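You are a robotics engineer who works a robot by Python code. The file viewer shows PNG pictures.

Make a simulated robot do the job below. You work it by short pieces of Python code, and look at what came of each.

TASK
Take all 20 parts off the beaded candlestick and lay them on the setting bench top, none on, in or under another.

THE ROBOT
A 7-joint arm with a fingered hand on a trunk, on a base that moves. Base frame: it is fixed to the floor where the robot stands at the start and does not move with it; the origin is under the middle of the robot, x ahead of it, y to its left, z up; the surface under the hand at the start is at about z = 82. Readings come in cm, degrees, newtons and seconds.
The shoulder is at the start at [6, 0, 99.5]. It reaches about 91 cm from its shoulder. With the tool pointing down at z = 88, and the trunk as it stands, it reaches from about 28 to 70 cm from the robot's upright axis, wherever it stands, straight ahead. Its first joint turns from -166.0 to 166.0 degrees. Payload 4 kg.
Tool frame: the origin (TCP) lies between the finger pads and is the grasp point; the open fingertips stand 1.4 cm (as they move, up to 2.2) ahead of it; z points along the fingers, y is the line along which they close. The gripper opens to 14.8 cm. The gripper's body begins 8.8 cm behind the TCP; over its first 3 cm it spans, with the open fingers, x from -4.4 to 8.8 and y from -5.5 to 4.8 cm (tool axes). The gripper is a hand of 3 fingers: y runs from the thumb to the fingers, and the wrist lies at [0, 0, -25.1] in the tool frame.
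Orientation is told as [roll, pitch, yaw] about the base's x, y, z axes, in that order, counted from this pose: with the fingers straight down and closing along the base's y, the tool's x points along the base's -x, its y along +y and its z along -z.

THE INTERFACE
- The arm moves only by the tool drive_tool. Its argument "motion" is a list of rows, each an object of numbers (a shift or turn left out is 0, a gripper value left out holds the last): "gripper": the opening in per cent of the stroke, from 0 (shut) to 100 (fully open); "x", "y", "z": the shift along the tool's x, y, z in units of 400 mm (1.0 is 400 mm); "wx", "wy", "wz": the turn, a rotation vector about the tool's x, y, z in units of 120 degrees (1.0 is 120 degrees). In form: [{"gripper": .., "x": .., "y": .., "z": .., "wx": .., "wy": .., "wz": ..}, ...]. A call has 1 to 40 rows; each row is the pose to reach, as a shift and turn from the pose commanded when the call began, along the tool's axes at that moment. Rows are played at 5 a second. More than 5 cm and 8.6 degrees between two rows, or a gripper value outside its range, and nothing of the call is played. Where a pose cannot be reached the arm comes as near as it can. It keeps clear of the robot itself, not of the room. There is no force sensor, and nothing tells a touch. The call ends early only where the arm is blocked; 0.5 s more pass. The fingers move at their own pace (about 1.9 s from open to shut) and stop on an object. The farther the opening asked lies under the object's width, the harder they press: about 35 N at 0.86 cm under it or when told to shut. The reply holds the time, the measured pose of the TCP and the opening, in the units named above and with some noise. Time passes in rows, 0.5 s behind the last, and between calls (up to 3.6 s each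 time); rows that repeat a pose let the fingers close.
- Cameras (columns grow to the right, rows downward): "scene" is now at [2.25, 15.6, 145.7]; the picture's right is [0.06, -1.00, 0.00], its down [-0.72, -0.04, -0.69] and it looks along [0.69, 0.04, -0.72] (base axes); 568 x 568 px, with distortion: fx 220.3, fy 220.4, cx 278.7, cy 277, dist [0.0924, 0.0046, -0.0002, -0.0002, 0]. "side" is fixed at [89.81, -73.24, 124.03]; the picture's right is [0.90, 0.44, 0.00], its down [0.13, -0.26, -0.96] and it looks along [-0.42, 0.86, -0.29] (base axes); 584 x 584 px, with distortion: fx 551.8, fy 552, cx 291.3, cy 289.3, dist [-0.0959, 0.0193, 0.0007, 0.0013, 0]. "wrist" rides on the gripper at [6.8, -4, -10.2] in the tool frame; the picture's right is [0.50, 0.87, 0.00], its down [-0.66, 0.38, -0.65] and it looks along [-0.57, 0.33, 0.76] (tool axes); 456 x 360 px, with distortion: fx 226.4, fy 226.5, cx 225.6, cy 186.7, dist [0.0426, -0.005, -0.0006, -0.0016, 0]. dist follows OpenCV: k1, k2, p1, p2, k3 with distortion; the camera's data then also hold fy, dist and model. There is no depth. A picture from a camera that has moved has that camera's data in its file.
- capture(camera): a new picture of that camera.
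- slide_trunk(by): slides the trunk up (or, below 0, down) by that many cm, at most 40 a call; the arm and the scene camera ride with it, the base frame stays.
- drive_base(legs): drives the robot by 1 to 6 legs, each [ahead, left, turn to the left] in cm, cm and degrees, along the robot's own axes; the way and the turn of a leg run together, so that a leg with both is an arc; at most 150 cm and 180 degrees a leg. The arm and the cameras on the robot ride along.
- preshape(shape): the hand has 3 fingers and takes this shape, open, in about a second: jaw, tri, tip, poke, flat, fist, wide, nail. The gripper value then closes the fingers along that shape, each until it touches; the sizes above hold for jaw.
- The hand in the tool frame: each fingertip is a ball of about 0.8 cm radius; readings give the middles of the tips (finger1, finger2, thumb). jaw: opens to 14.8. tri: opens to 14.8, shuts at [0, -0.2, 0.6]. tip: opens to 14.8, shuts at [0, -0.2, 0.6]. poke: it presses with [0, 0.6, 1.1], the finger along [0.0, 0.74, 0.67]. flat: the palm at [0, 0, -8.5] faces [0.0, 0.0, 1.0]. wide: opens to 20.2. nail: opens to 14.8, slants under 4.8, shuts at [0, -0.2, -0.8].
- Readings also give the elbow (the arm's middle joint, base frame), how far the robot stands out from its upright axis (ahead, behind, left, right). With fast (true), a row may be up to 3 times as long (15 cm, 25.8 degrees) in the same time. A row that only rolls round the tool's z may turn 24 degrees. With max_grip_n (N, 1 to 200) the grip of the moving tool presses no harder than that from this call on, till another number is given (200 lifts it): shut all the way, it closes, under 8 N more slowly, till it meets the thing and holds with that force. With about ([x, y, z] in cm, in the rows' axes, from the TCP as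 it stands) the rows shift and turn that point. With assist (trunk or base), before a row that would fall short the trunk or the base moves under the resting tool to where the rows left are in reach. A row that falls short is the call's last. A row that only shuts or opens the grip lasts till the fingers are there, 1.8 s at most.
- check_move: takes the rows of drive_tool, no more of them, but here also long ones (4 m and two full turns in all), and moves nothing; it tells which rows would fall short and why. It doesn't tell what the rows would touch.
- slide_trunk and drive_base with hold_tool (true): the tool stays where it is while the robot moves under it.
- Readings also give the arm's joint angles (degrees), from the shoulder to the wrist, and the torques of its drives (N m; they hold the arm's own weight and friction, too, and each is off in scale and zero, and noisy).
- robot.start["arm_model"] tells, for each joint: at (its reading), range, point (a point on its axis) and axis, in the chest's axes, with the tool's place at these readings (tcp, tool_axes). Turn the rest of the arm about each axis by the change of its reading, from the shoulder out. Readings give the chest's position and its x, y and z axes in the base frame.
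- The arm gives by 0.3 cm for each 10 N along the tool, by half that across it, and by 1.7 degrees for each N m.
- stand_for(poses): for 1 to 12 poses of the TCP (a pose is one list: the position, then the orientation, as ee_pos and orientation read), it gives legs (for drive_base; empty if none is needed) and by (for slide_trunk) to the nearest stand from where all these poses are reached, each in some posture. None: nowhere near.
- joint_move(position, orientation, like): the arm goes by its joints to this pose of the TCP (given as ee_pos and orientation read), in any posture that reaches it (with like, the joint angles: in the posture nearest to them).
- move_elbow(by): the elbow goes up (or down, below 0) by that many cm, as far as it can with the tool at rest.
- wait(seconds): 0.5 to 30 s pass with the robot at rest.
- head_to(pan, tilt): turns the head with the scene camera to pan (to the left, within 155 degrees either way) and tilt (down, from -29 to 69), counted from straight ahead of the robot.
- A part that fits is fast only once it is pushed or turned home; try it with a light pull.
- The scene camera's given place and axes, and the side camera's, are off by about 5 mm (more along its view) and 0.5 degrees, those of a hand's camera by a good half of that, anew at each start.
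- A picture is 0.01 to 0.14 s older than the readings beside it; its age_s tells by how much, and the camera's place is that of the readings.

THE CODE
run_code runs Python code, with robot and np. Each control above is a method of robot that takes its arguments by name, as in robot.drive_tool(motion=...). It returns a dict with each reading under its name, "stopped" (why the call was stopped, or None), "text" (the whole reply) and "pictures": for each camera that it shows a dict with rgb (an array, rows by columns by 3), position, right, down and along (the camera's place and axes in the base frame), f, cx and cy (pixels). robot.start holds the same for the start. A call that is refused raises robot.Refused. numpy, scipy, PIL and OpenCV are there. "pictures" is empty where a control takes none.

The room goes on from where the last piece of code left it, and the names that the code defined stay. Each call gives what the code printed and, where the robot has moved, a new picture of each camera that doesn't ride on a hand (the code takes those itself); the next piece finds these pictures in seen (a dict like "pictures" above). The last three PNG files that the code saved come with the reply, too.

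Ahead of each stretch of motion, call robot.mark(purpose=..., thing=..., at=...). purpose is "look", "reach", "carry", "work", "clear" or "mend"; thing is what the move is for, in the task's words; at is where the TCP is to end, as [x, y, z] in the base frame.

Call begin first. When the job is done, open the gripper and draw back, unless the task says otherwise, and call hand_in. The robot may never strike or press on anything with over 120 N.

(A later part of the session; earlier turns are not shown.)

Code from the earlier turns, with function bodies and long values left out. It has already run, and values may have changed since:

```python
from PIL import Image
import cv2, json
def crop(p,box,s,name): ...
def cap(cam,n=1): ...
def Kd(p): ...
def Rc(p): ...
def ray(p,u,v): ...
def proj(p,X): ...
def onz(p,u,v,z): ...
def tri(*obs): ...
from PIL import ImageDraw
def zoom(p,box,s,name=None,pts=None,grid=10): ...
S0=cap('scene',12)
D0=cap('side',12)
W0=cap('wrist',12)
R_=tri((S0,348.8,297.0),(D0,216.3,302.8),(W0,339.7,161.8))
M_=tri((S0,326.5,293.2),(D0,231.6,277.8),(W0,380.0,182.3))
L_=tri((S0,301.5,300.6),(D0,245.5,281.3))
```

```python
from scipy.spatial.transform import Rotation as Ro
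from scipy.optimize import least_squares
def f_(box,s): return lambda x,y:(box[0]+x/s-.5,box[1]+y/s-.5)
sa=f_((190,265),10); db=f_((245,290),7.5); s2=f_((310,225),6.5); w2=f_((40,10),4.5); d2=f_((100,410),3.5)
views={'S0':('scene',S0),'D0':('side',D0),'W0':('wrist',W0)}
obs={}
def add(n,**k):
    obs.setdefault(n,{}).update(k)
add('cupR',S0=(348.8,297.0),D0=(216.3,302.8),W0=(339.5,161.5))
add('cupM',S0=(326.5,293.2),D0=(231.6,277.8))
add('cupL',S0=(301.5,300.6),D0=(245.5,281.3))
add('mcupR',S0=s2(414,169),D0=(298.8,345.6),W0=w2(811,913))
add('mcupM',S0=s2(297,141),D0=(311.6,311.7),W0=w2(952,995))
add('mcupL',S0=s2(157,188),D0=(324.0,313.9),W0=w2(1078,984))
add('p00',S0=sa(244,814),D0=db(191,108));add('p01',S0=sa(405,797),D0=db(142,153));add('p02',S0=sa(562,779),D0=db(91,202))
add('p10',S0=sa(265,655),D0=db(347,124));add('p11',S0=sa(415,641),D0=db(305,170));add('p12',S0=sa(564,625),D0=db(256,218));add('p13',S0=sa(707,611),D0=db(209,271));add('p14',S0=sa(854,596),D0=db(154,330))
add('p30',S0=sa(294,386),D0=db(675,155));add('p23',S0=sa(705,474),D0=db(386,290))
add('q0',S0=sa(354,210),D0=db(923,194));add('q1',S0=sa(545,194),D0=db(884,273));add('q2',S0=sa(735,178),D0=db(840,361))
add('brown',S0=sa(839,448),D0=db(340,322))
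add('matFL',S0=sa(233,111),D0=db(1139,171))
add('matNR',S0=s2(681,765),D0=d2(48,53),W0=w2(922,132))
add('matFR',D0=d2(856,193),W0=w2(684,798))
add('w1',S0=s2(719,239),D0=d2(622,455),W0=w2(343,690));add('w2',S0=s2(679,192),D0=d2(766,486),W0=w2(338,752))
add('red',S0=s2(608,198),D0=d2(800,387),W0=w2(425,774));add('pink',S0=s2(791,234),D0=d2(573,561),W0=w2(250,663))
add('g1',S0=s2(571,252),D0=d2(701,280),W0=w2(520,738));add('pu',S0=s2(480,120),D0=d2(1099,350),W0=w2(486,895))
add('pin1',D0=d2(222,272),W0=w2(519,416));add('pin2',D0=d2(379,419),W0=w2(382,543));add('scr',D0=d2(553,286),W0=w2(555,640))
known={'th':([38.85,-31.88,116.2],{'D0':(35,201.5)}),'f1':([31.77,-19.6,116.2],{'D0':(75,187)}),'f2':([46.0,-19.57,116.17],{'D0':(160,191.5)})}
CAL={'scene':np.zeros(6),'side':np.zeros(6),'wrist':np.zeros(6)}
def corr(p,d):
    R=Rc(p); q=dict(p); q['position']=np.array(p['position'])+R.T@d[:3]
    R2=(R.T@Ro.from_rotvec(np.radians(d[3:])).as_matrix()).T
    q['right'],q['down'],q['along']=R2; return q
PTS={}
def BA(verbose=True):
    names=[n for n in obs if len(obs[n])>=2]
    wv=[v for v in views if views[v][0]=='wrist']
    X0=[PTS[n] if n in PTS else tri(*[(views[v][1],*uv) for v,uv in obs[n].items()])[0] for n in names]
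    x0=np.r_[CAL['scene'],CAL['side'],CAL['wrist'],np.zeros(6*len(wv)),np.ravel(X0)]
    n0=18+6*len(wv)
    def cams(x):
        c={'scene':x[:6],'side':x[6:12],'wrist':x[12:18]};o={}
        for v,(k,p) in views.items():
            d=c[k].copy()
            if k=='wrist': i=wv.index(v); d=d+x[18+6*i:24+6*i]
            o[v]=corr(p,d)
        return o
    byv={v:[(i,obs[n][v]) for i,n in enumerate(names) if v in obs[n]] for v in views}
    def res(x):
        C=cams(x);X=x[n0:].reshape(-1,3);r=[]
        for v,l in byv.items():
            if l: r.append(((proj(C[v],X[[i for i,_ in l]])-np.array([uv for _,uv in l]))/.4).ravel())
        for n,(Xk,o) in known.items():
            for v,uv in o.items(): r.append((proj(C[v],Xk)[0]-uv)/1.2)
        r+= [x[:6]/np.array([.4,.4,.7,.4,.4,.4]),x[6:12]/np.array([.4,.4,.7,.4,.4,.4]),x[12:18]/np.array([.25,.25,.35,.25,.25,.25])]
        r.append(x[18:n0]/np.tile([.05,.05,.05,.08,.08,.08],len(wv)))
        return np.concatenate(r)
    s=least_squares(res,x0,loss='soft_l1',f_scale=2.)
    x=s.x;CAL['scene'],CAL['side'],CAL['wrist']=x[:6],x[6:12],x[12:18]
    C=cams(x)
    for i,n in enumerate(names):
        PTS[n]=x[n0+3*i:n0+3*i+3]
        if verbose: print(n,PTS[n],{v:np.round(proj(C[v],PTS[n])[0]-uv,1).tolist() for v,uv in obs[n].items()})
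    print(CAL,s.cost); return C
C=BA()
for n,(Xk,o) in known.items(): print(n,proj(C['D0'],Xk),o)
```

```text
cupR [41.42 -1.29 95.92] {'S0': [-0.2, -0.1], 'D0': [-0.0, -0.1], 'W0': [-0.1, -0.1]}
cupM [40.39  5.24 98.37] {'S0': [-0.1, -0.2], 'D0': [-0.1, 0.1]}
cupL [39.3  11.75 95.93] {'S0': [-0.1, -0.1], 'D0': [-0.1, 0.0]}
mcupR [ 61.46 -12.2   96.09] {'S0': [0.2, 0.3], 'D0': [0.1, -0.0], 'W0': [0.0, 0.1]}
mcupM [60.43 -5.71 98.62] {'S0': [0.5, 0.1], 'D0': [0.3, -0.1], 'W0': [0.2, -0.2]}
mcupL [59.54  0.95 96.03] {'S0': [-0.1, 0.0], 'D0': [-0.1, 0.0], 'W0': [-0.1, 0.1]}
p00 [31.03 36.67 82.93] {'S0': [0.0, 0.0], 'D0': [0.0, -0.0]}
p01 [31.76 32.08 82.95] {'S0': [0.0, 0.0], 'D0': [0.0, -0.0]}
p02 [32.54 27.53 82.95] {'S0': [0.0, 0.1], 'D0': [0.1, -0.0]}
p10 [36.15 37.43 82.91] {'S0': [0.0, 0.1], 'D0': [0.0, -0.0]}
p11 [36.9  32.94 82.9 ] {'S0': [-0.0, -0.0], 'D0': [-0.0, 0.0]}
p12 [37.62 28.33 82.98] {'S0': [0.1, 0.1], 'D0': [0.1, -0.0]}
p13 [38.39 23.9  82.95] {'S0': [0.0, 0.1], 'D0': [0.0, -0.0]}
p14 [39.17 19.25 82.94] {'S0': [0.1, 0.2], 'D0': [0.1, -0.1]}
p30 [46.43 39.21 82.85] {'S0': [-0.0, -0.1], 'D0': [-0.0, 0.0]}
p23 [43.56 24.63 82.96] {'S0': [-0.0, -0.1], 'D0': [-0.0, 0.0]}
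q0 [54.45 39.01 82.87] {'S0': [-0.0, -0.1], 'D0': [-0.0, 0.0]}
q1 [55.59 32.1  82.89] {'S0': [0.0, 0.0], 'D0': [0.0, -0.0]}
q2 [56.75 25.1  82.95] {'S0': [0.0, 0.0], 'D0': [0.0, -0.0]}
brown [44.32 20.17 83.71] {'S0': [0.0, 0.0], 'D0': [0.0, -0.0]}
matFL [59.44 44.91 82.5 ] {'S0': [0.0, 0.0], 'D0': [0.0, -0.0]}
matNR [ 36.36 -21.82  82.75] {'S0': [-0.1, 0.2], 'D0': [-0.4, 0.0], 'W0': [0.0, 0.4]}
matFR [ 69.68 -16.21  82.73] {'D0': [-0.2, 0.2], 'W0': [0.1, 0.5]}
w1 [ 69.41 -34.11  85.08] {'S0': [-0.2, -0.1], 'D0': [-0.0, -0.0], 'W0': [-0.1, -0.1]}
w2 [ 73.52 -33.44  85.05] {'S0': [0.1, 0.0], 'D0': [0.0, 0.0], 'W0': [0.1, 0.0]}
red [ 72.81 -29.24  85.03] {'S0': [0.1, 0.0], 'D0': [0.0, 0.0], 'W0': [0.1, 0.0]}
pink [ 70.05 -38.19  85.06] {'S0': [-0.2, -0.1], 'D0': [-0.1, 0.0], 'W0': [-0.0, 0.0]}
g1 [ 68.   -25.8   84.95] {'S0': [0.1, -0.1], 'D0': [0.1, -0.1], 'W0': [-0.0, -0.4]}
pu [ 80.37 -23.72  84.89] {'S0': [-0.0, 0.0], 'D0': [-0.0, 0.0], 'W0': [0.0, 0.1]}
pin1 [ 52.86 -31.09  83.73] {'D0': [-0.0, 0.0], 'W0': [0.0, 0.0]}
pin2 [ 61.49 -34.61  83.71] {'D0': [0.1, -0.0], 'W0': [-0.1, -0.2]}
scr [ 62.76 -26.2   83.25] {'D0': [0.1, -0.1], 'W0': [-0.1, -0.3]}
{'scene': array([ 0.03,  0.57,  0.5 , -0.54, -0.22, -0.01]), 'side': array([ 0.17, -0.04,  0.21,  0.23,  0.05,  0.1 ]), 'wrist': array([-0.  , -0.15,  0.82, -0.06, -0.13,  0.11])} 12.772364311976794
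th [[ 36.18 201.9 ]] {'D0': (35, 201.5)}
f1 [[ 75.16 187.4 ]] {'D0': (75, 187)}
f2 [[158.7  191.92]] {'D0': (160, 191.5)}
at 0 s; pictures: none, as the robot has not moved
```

```python
Sc,Dc=C['S0'],C['D0']
sb=f_((130,215),3.5)
ang=np.degrees(np.arctan2(*(PTS['matFL']-PTS['matFR'])[[0,1]]*[-1,1]));print(ang)
a=np.radians(ang); EU=np.array([np.cos(a),np.sin(a),0]);EV=np.array([-np.sin(a),np.cos(a),0])
def uv(X): return np.array([X@EU,X@EV])
for n,p in dict(benchNL=sb(60,571),benchFL=sb(202,95),benchFR=sb(1035,38),frontR=sb(1100,467)).items():
    X=onz(Sc,*p,82.0);print(n,X,uv(X))
for n in ['matFL','matNR','matFR','cupR','cupM','cupL','mcupR','mcupM','mcupL','brown']: print(n,uv(PTS[n]))
X=onz(Sc,*sa(103,985),82.7);print('matNL',X,uv(X))
def zat(p,xy,v):
    zs=np.arange(80,102,.01);vv=proj(p,np.c_[np.full_like(zs,xy[0]),np.full_like(zs,xy[1]),zs])[:,1];return zs[np.argmin(abs(vv-v))]
for n,vs in dict(cupR=[302.8,320,325,330.5,343,345.5,353.5,360,367],cupM=[277.8,294.5,298.5,307,314.5,324,331.5,338.5,346,353],cupL=[281.3,297,301.5,311.5,320,327,333.5,339.5]).items():
    print(n,[round(zat(Dc,PTS[n],v),2) for v in vs])
print('pxcm',[551.8/((PTS[n]-Dc['position'])@Dc['along']) for n in ['cupR','cupM','cupL','mcupR','mcupM','mcupL']])
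# top view of the bench
us=np.arange(100,10,-.1);vs=np.arange(80,-60,-.1);U,V=np.meshgrid(us,vs,indexing='ij')
XX=U[...,None]*EU+V[...,None]*EV+np.array([0,0,82.3])
m=proj(Sc,XX.reshape(-1,3)).reshape(*U.shape,2).astype(np.float32)
top=Image.fromarray(cv2.remap(Sc['rgb'],m[...,0],m[...,1],cv2.INTER_CUBIC));d=ImageDraw.Draw(top)
for u in range(20,100,10): d.line([0,(100-u)*10,1400,(100-u)*10],fill=(255,0,0));d.text((2,(100-u)*10),str(u),fill=(255,0,0))
for v in range(-50,80,10): d.line([(80-v)*10,0,(80-v)*10,900],fill=(255,0,0));d.text(((80-v)*10+2,2),str(v),fill=(255,0,0))
top.save('a.png')
```

```text
9.507683127353443
benchNL [22.19 52.1  82.  ] [30.49 47.72]
benchFL [79.95 61.96 82.  ] [89.08 47.9 ]
benchFR [ 98.19 -47.53  82.  ] [ 88.99 -63.1 ]
frontR [ 35.81 -29.69  82.  ] [ 30.41 -35.2 ]
matFL [66.04 34.47]
matNR [ 32.25 -27.53]
matFR [ 66.04 -27.49]
cupR [40.64 -8.11]
cupM [40.7 -1.5]
cupL [40.7  5.1]
mcupR [ 58.6  -22.19]
mcupM [ 58.66 -15.62]
mcupL [58.87 -8.9 ]
brown [47.05 12.57]
matNL [26.09 39.25 82.7 ] [32.22 34.4 ]
cupR [np.float64(95.91), np.float64(92.92), np.float64(92.04), np.float64(91.06), np.float64(88.83), np.float64(88.37), np.float64(86.92), np.float64(85.73), np.float64(84.43)]
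cupM [np.float64(98.39), np.float64(95.36), np.float64(94.62), np.float64(93.05), np.float64(91.66), np.float64(89.87), np.float64(88.44), np.float64(87.1), np.float64(85.65), np.float64(84.28)]
cupL [np.float64(95.94), np.float64(92.89), np.float64(92.0), np.float64(90.02), np.float64(88.32), np.float64(86.91), np.float64(85.58), np.float64(84.35)]
pxcm [np.float64(6.123848503223355), np.float64(5.780831562944434), np.float64(5.397852572909483), np.float64(7.6344219947030565), np.float64(7.113404031876386), np.float64(6.535468937256502)]
at 0 s; pictures: a.png
```

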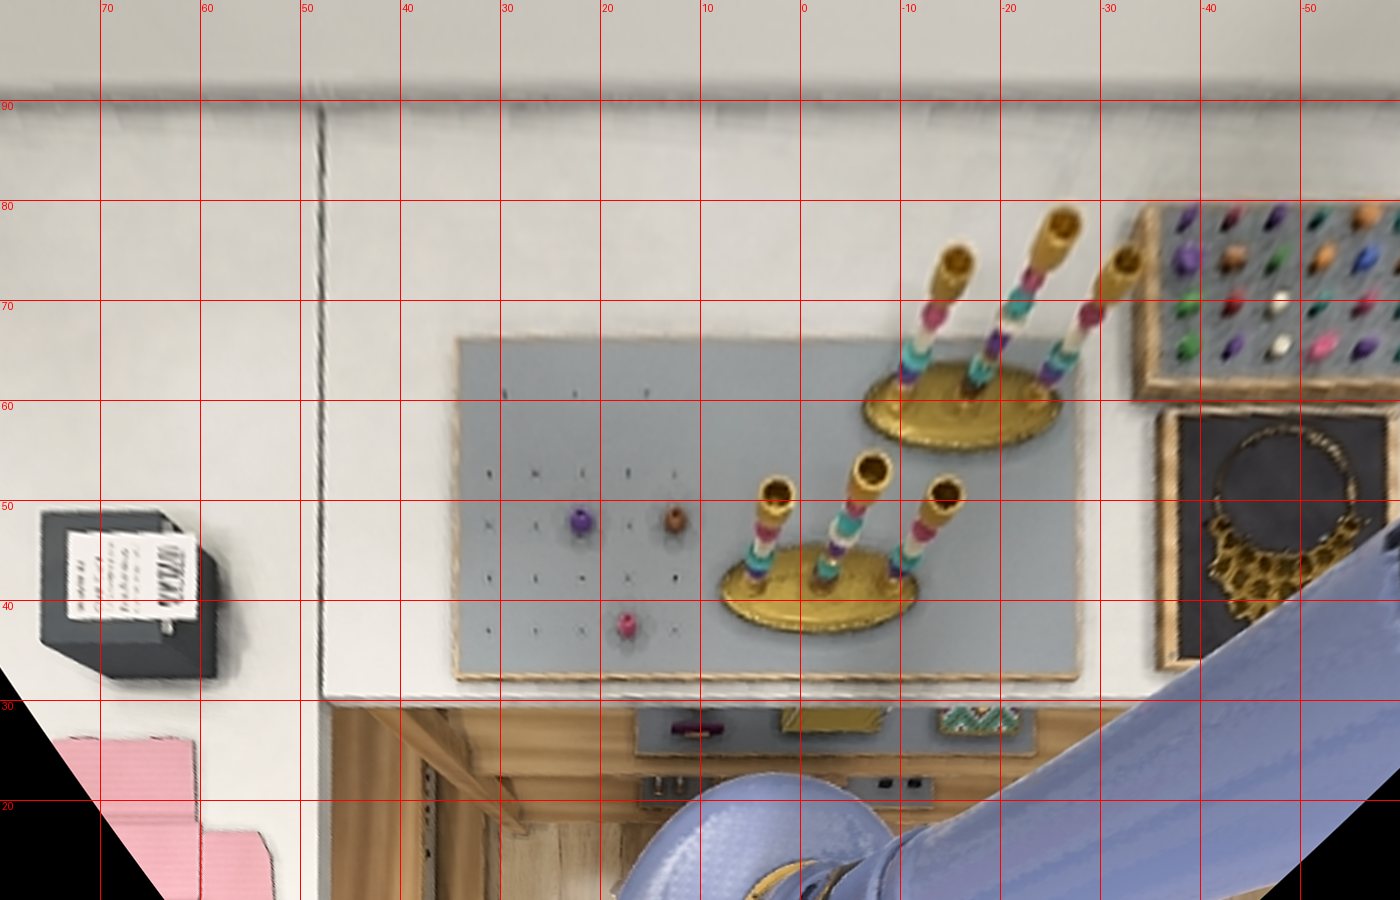

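```python
zoom(S0,(90,340,568,568),2.6,'a.png',grid=20)
zoom(W0,(200,0,456,130),4.6,'b.png',grid=20)
for p in [(216,428),(221,431),(170,568)]:
    X=onz(Sc,*p,0);print(X,uv(X))
def B(u,v,z): return u*EU+v*EV+np.array([0,0,z])
for u,v in [(70,0),(70,10),(70,20),(74,10),(55,42),(60,38)]:
    for yaw in [0,90,-90]:
        try:
            r=robot.stand_for(poses=[[*B(u,v,83.3).tolist(),0,0,yaw]]);print(u,v,yaw,r['text'] if r else r)
        except Exception as e: print(e)
```

```text
[25.03 50.92  0.  ] [33.1  46.09]
[23.9  47.94  0.  ] [31.49 43.33]
[-15.61  55.99   0.  ] [-6.15 57.8 ]
70 0 0 legs: [[7.5, -15.0, 0.0]]
by: 10.0
70 0 90 legs: [[7.5, -15.0, 0.0]]
by: 10.0
70 0 -90 legs: [[7.5, -15.0, 0.0]]
by: 10.0
70 10 0 legs: [[0.0, 15.0, 0.0]]
by: 10.0
70 10 90 legs: [[0.0, 15.0, 0.0]]
by: 10.0
70 10 -90 legs: [[0.0, 15.0, 0.0]]
by: 10.0
70 20 0 legs: [[0.0, 22.5, 0.0]]
by: 10.0
70 20 90 legs: [[0.0, 22.5, 0.0]]
by: 10.0
70 20 -90 legs: [[0.0, 22.5, 0.0]]
by: 10.0
74 10 0 legs: None
by: None
74 10 90 legs: None
by: None
74 10 -90 legs: None
by: None
55 42 0 legs: [[0.0, 22.5, 0.0]]
by: 0.0
55 42 90 legs: [[0.0, 22.5, 0.0]]
by: 0.0
55 42 -90 legs: [[0.0, 22.5, 0.0]]
by: 0.0
60 38 0 legs: [[0.0, 22.5, 0.0]]
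by: 10.0
60 38 90 legs: [[0.0, 22.5, 0.0]]
by: 10.0
60 38 -90 legs: [[0.0, 22.5, 0.0]]
by: 10.0
at 0 s; pictures: scene, side, a.png, b.png
```

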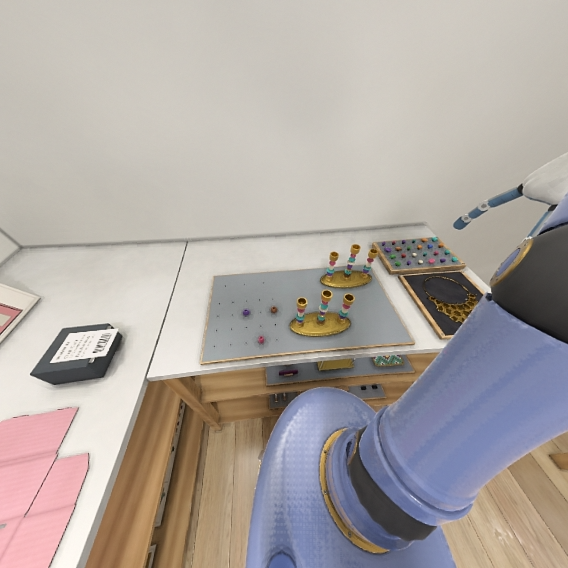

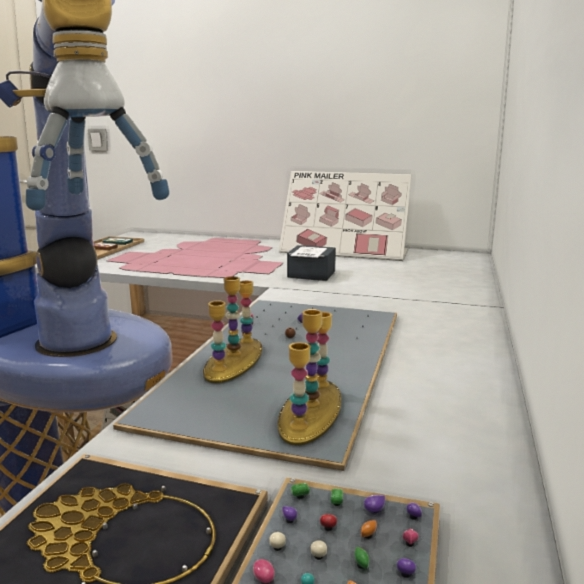

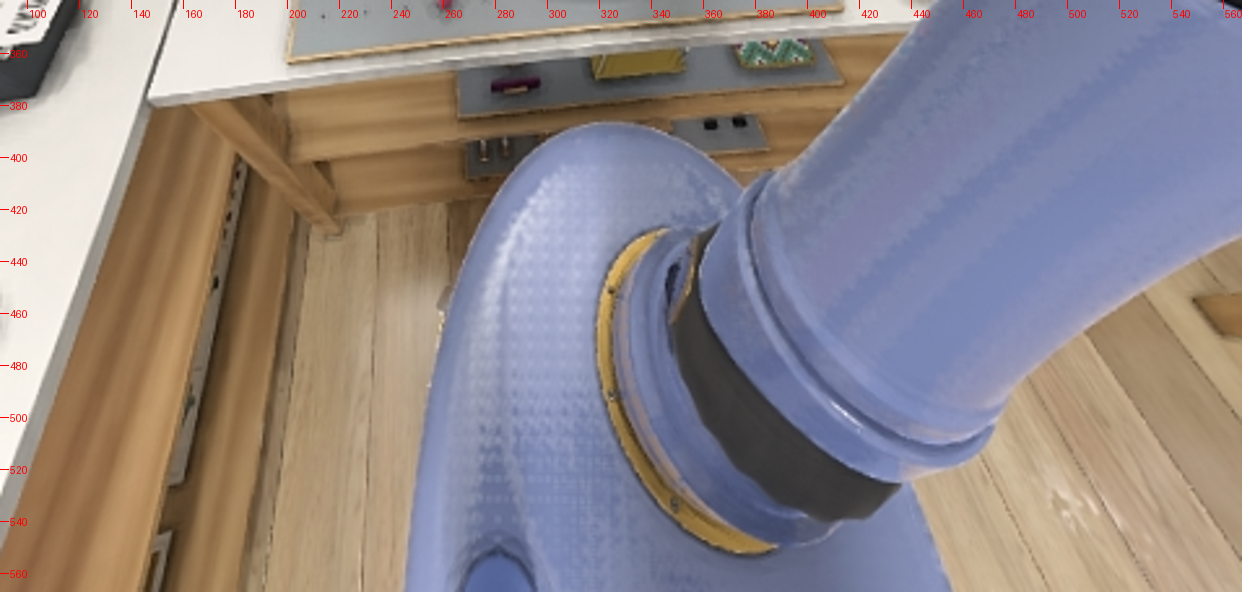

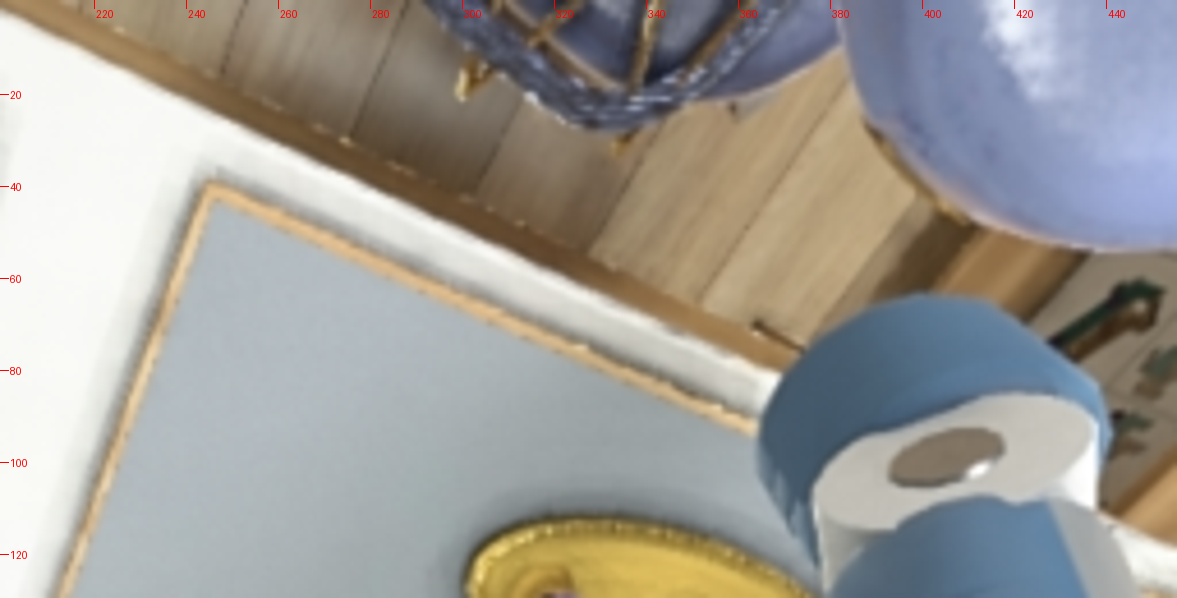

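```python
R0=np.diag([-1.,1,-1])
def Rof(rpy): return Ro.from_euler('xyz',rpy,degrees=True).as_matrix()@R0
def rpyof(R): return Ro.from_matrix(R@R0).as_euler('xyz',degrees=True)
CMD={'p':np.array([38.84,-23.65,116.74]),'R':Rof([0,0,0]),'g':100.}
def row(p,R,g=None,base=None):
    b=base or CMD
    d=b['R'].T@(np.array(p)-b['p'])/40.; w=np.degrees(Ro.from_matrix(b['R'].T@R).as_rotvec())/120.
    r=dict(x=float(d[0]),y=float(d[1]),z=float(d[2]),wx=float(w[0]),wy=float(w[1]),wz=float(w[2]))
    if g is not None: r['gripper']=float(g)
    return r
YAW=ang-30
RG=Rof([0,0,YAW])
def tilt(R,deg,axis): return Ro.from_rotvec(np.radians(deg)*np.array(axis)).as_matrix()@R
for u,v,t in [(69.5,0,0),(70,8,0),(70,16,0),(70,16,6),(70,24,10),(74,10,12),(56,38,0),(59,38,0),(53,42,0),(56,42,0),(52,-31.5,0)]:
    r=robot.check_move(motion=[row(B(40.7,-1.5,104),RG),row(B(u,v,92),tilt(RG,-t,EV)),row(B(u,v,83.3),tilt(RG,-t,EV))])
    print(u,v,t,r['text'][:400])
```

```text
69.5 0 0 every row is in reach
fingertips at the last pose, as now bent (base frame): [[63.3, 17.8, 82.7], [76.6, 12.8, 82.7], [65.6, 3.8, 82.7]]
70 8 0 would fall short: row 2 (row 2: the arm is stretched; short by 0.7 cm and 0.0 degrees; another posture of the arm reaches the last pose; with assist the robot looks for a place from which the rows are in reach)
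fingertips at the last pose, as now bent (base frame): [[62.5, 25.8, 82.7], [75.8, 20.8, 82.7], [64.8, 11.8, 82.7]]
70 16 0 would fall short: row 2, 3 (row 2: the arm is stretched; short by 2.6 cm and 0.0 degrees; the last pose is in reach with the trunk moved by 5.0 cm; with assist the robot looks for a place from which the rows are in reach)
fingertips at the last pose, as now bent (base frame): [[61.1, 33.7, 82.7], [74.4, 28.7, 82.7], [63.5, 19.6, 82.7]]
70 16 6 every row is in reach
fingertips at the last pose, as now bent (base frame): [[61.2, 33.7, 82.3], [74.5, 28.7, 83.6], [63.6, 19.7, 82.3]]
70 24 10 would fall short: row 2 (row 2: the arm is stretched; short by 0.6 cm and 0.0 degrees; another posture of the arm reaches the last pose; with assist the robot looks for a place from which the rows are in reach)
fingertips at the last pose, as now bent (base frame): [[60.0, 41.6, 82.0], [73.1, 36.6, 84.2], [62.3, 27.6, 82.0]]
74 10 12 every row is in reach
fingertips at the last pose, as now bent (base frame): [[66.3, 28.4, 81.9], [79.3, 23.4, 84.4], [68.6, 14.4, 81.9]]
56 38 0 every row is in reach
fingertips at the last pose, as now bent (base frame): [[43.7, 53.0, 82.7], [57.0, 48.1, 82.7], [46.0, 39.0, 82.7]]
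59 38 0 would fall short: row 2, 3 (row 2: the arm is stretched; short by 2.0 cm and 0.0 degrees; another posture of the arm reaches the last pose; with assist the robot looks for a place from which the rows are in reach)
fingertips at the last pose, as now bent (base frame): [[46.6, 53.5, 82.7], [59.9, 48.6, 82.7], [49.0, 39.5, 82.7]]
53 42 0 every row is in reach
fingertips at the last pose, as now bent (base frame): [[40.1, 56.5, 82.7], [53.4, 51.5, 82.7], [42.4, 42.5, 82.7]]
56 42 0 would fall short: row 2, 3 (row 2: the arm is stretched; short by 2.2 cm and 0.0 degrees; another posture of the arm reaches the last pose; with assist the robot looks for a place from which the rows are in reach)
fingertips at the last pose, as now bent (base frame): [[43.0, 57.0, 82.7], [56.3, 52.0, 82.7], [45.4, 43.0, 82.7]]
52 -31.5 0 every row is in reach
fingertips at the last pose, as now bent (base frame): [[51.3, -16.2, 82.8], [64.6, -21.1, 82.8], [53.6, -30.2, 82.8]]
at 0 s; pictures: scene, side
```

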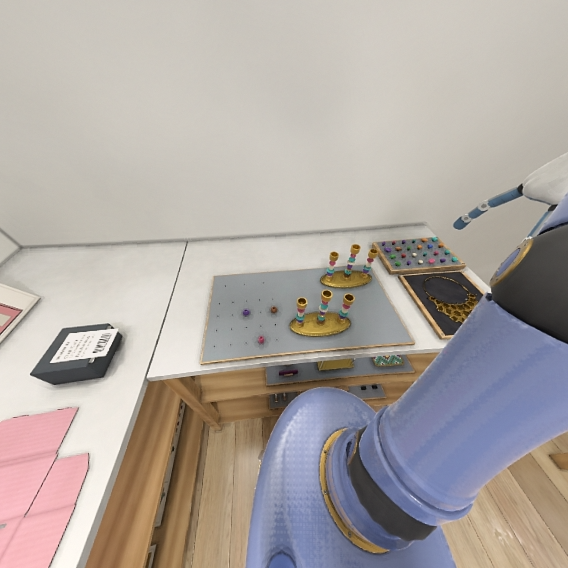

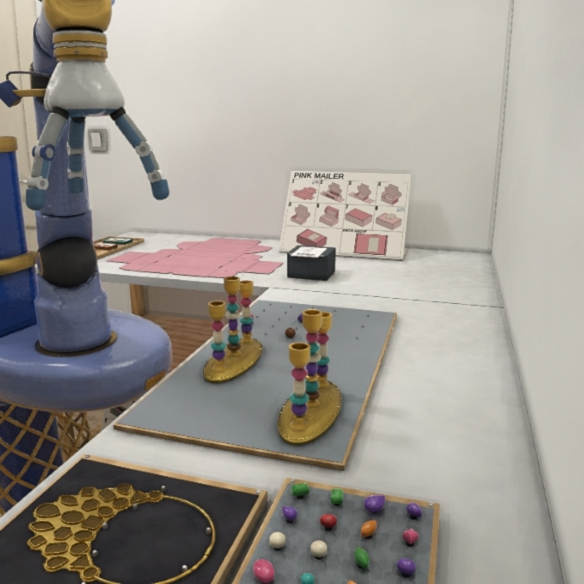

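```python
robot.mark(purpose='reach',thing='middle candle cup of the beaded candlestick',at=[40.4,5.2,98.0])
r=robot.drive_base(legs=[[-1.7,9.9,0]])
print(r['text'])
for i in range(3):
    c=robot.capture(camera='wrist');print(c['text'],c['pictures']['wrist']['position'],c['pictures']['wrist']['along'])
W1=cap('wrist',8);S1=cap('scene',8);D1=cap('side',8)
zoom(W1,(0,0,456,360),2.5,'a.png',grid=20)
```

```text
time_s: 1.5
ee_pos: [37.05, -13.73, 116.8]
orientation: [-0.2, 0.0, 0.0]
gripper_width: 14.8
shape: jaw
fingertips: [[7.11, 4.05, 0.54], [-7.13, 4.1, 0.63], [0.04, -8.21, 0.57]]
joint angles: [27.4, 10.2, -10.4, 68.7, 1.8, 101.3, -127.3]
joint torques: [-0.54, -10.01, -1.22, -7.62, -0.19, 0.27, 0.09]
elbow: [12.2, 4.85, 132.0]
trunk travel left (down, up): [-43.0, 16.0]
robot x, y, heading: [-1.5, 9.6, 0.1]
stands out: [47.1, 30.5, 33.3, 32.7]
chest position: [-1.68, 9.85, 99.49]
chest axes: [[1.0, -0.0009, 0.0001], [0.0009, 1.0, -0.0003], [-0.0001, 0.0003, 1.0]]
head pan, tilt: [3.5, 46.5]
taken [ 30.17 -17.62 126.98] [ 0.57  0.32 -0.76]
taken [ 30.17 -17.62 126.98] [ 0.57  0.32 -0.76]
taken [ 30.17 -17.62 126.98] [ 0.57  0.32 -0.76]
at 2 s; pictures: scene, side, a.png
```

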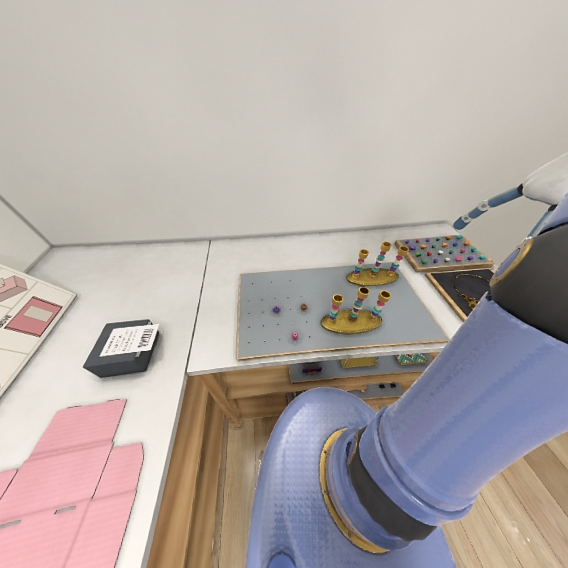

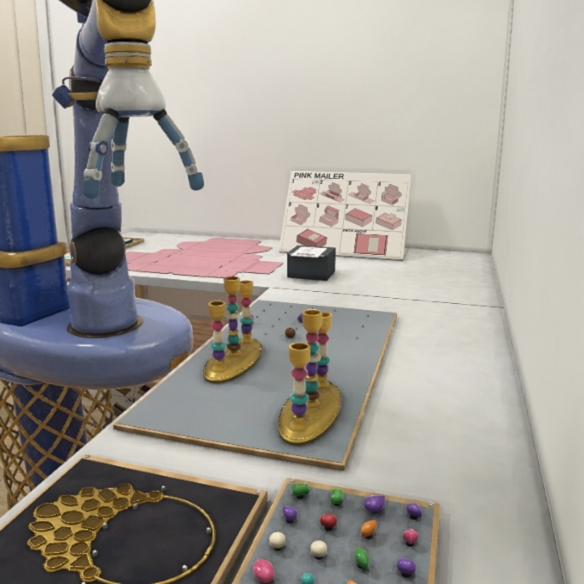

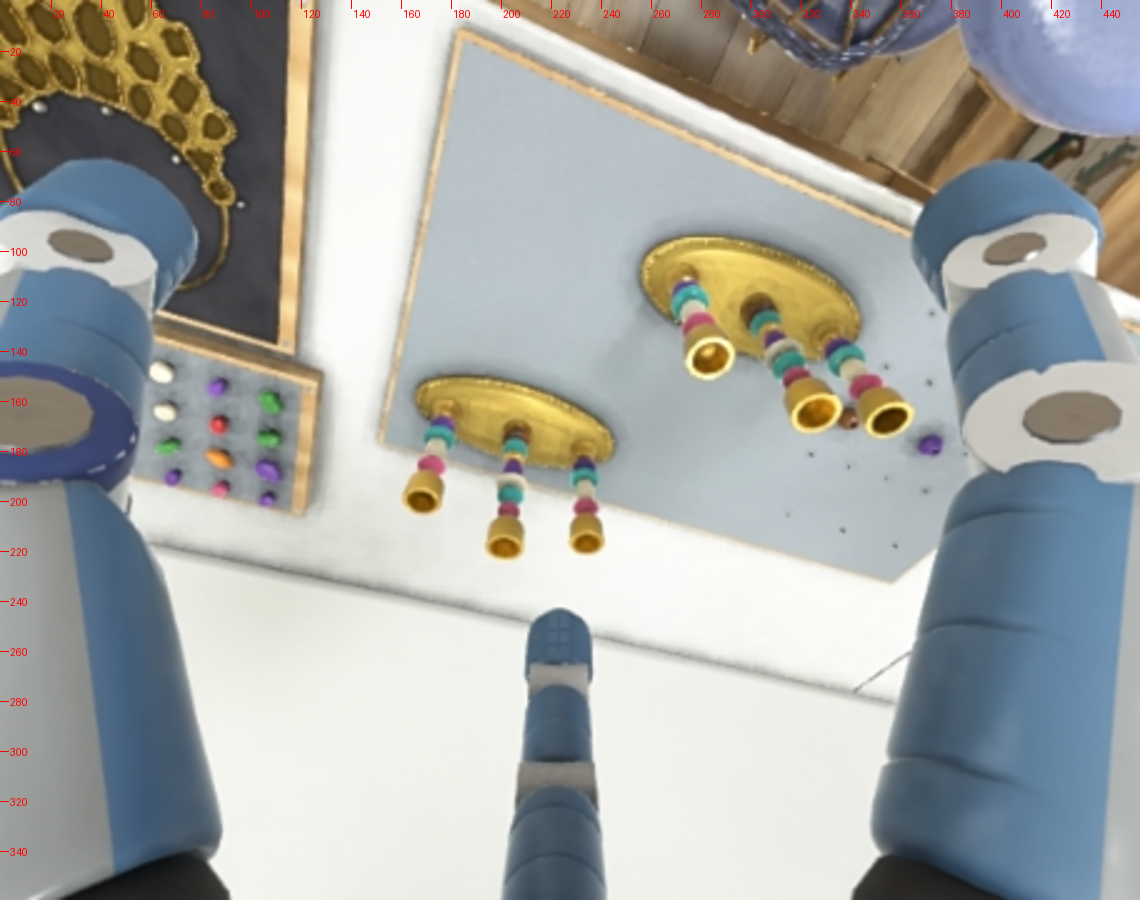

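```python
from scipy.spatial.transform import Slerp
CMD['p']=np.array([37.10,-13.74,116.77]);CMD['R']=Rof([-0.05,0,0.03])
LOG=[]
def pct(w): return float(np.clip(w/14.8*100,0,100))
def play(poses,**k):
    rows=[row(p,R,None if g is None else pct(g)) for p,R,g in poses]
    r=robot.drive_tool(motion=rows,**k)
    CMD['p']=np.array(poses[-1][0],float);CMD['R']=poses[-1][1]
    for _,_,g in poses:
        if g is not None: CMD['w']=g
    e=np.array(r['ee_pos'])-CMD['p'];LOG.append((CMD['p'].copy(),CMD['R'].copy(),r['ee_pos'],r['orientation'],r['gripper_width']))
    print('t',r['time_s'],'stop',r['stopped'],'pos',r['ee_pos'],'err',e,'ori',r['orientation'],'cmd',rpyof(CMD['R']),'w',r['gripper_width'])
    if r['stopped']: print(r['text'])
    return r
def line(p0,R0_,p1,R1,g0=None,g1=None,step=4.0,rot=7.,n=None,ease=True):
    p0=np.array(p0,float);p1=np.array(p1,float)
    a=np.degrees(Ro.from_matrix(R0_.T@R1).magnitude());k=1.5 if ease else 1
    n=n or max(1,int(np.ceil(k*max(np.linalg.norm(p1-p0)/step,a/rot))))
    sl=Slerp([0,1],Ro.from_matrix([R0_,R1]));o=[]
    for i in range(1,n+1):
        s=i/n
        if ease: s=s*s*(3-2*s)
        o.append((p0+(p1-p0)*s,sl(s).as_matrix(),None if g1 is None else (g1 if g0 is None else g0+(g1-g0)*s)))
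    return o
pm=PTS['cupM']
robot.mark(purpose='reach',thing='middle candle cup',at=[float(pm[0]),float(pm[1]),98.0])
r=play(line(CMD['p'],CMD['R'],[pm[0],pm[1],103.5],RG,14.8,4.6,step=4.2))
print(r['text'])
W2=cap('wrist',8);D2=cap('side',8);S2=cap('scene',8)
zoom(W2,(0,0,456,360),2.5,'a.png',grid=20)
zoom(D2,(160,140,310,390),4.5,'b.png')
```

```text
t 3.9 stop None pos [40.37, 5.07, 103.45] err [-0.02 -0.17 -0.05] ori [0.0, 0.1, -20.5] cmd [  0.     0.   -20.49] w 4.9
time_s: 3.9
ee_pos: [40.37, 5.07, 103.45]
orientation: [0.0, 0.1, -20.5]
gripper_width: 4.9
shape: jaw
fingertips: [[2.34, 1.36, 0.46], [-2.45, 1.4, 0.55], [0.0, -3.17, 0.48]]
joint angles: [9.9, 1.0, 2.4, 103.3, 0.0, 75.8, -77.1]
joint torques: [-1.02, -8.17, -0.71, -8.31, -0.06, 0.37, 0.16]
elbow: [8.35, 9.33, 133.03]
joints allow a turn about the tool's z of: [250.0, -90.0]
trunk travel left (down, up): [-43.0, 16.0]
robot x, y, heading: [-1.49, 9.56, 0.1]
stands out: [49.0, 30.5, 33.3, 30.2]
chest position: [-1.6, 9.96, 99.55]
chest axes: [[1.0, -0.0009, 0.0], [0.0009, 1.0, 0.0], [0.0, 0.0, 1.0]]
head pan, tilt: [3.5, 46.5]
at 4 s; pictures: scene, side, a.png, b.png
```

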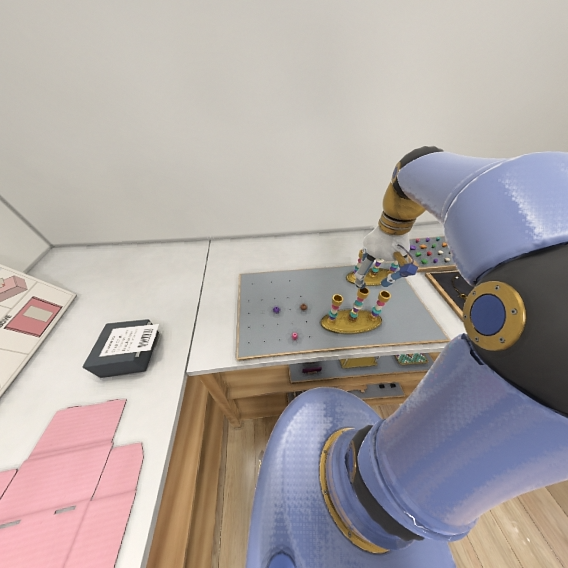

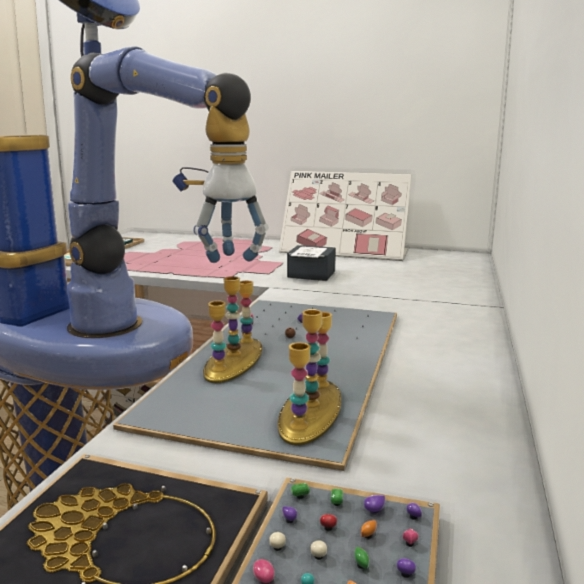

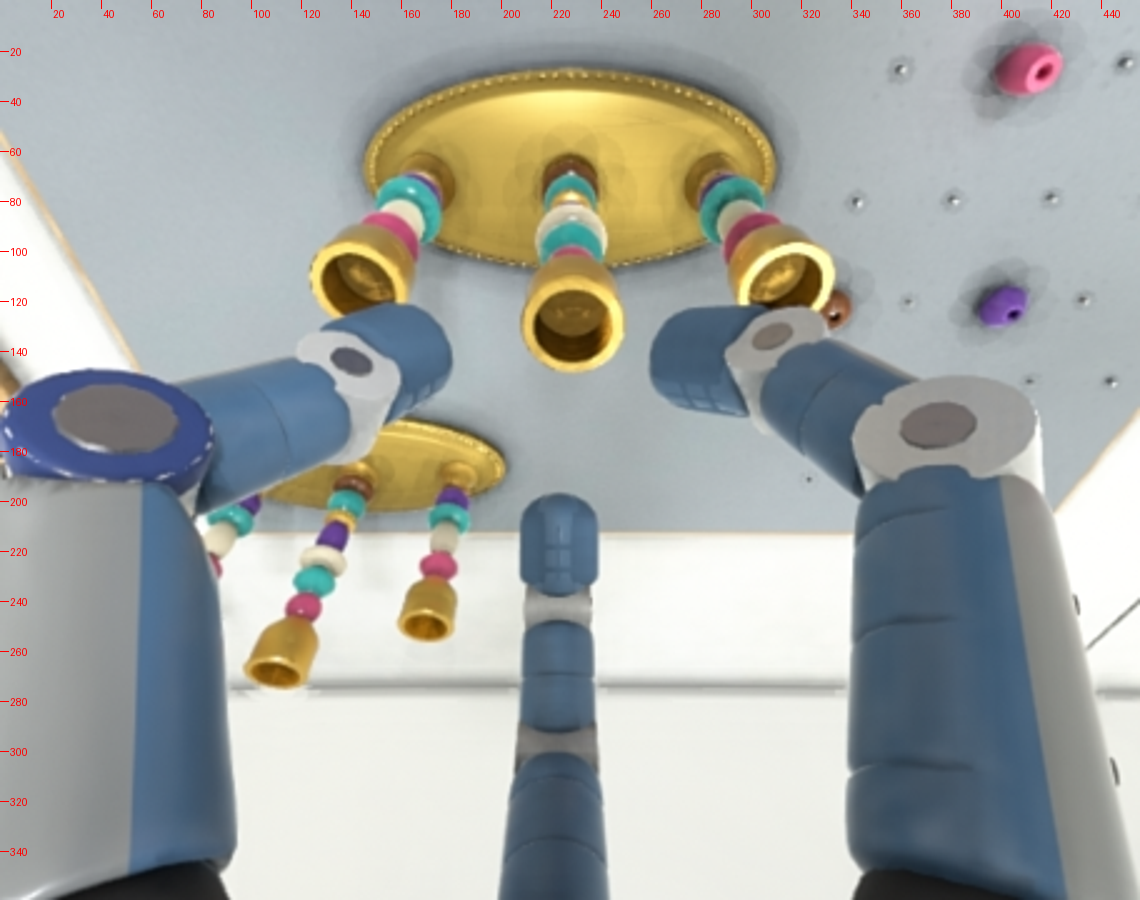

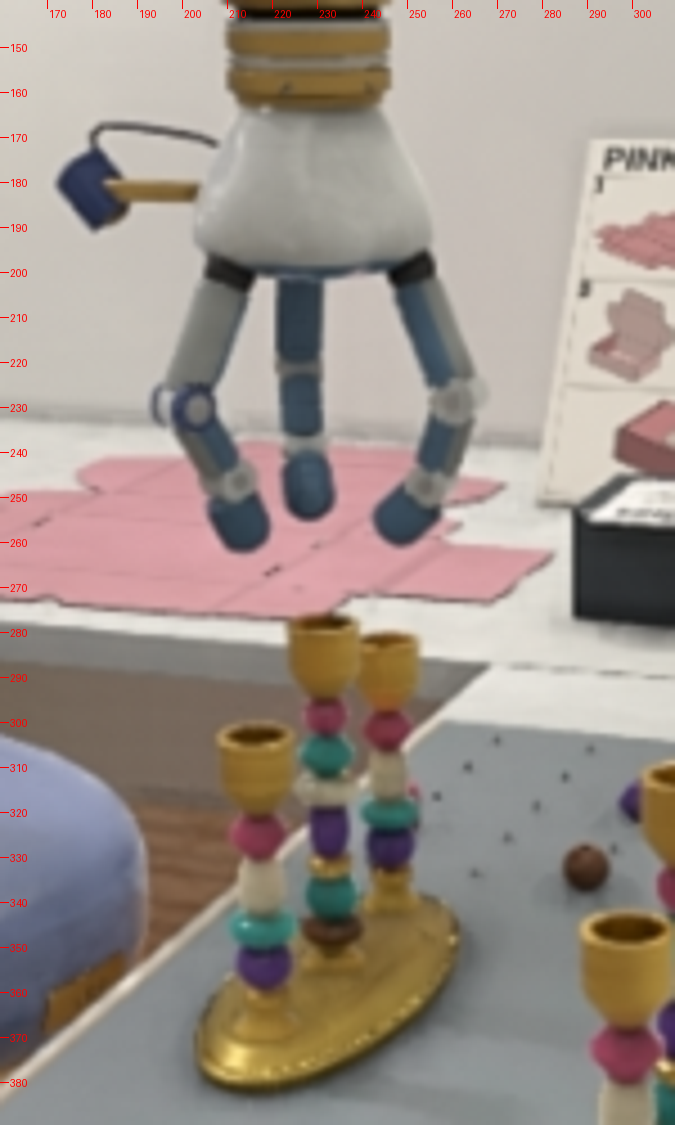

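```python
def cc(p,k): return corr(p,CAL[k])
W2c=cc(W2,'wrist');W1c=cc(W1,'wrist')
names=list(PTS)
zoom(W2c,(110,10,456,210),3.5,'a.png',pts=proj(W2c,[PTS[n] for n in names]))
zoom(W1c,(140,100,400,240),4.6,'b.png',pts=proj(W1c,[PTS[n] for n in names]))
zoom(W2c,(115,70,345,160),5.4,'c.png')
for n in names:
    print(n,proj(W1c,PTS[n])[0],proj(W2c,PTS[n])[0])
```

```text
cupR [282.89 142.84] [142.45 115.99]
cupM [324.95 165.03] [227.75 131.67]
cupL [354.49 167.75] [312.22 116.15]
mcupR [167.46 200.2 ] [ 64.25 251.86]
mcupM [200.41 218.95] [109.43 269.78]
mcupL [233.62 217.53] [170.46 251.21]
p00 [441.42 151.47] [540.7   20.49]
p01 [424.98 145.03] [493.75  21.96]
p02 [407.78 138.51] [447.24  23.99]
p10 [419.42 169.48] [498.54  75.38]
p11 [403.78 163.89] [458.12  76.59]
p12 [387.72 158.02] [418.41  77.47]
p13 [371.14 152.17] [379.84  78.71]
p14 [353.4  145.75] [340.52  79.58]
p30 [383.61 199.67] [442.   150.92]
p23 [353.84 169.99] [361.47 119.79]
q0 [357.3  217.13] [404.23 190.08]
q1 [336.42 211.12] [363.05 190.27]
q2 [314.41 204.86] [322.24 190.58]
brown [338.79 166.48] [329.95 122.8 ]
matFL [356.54 232.26] [414.17 211.69]
matNR [181.39  11.  ] [-57.33 -35.41]
matFR [150.65 176.99] [ 92.19 213.62]
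w1 [ 62.29 149.02] [-27.94 212.07]
w2 [ 64.12 164.45] [-10.88 227.47]
red [ 85.87 169.91] [ 13.72 227.  ]
pink [ 38.84 142.39] [-54.03 212.06]
g1 [106.82 160.69] [ 24.51 210.96]
pu [105.54 199.5 ] [ 59.77 251.72]
pin1 [94.56 81.43] [-64.1  121.19]
pin2 [ 67.04 112.94] [-53.3  170.15]
scr [113.09 137.27] [ 15.65 181.53]
at 4 s; pictures: a.png, b.png, c.png
```

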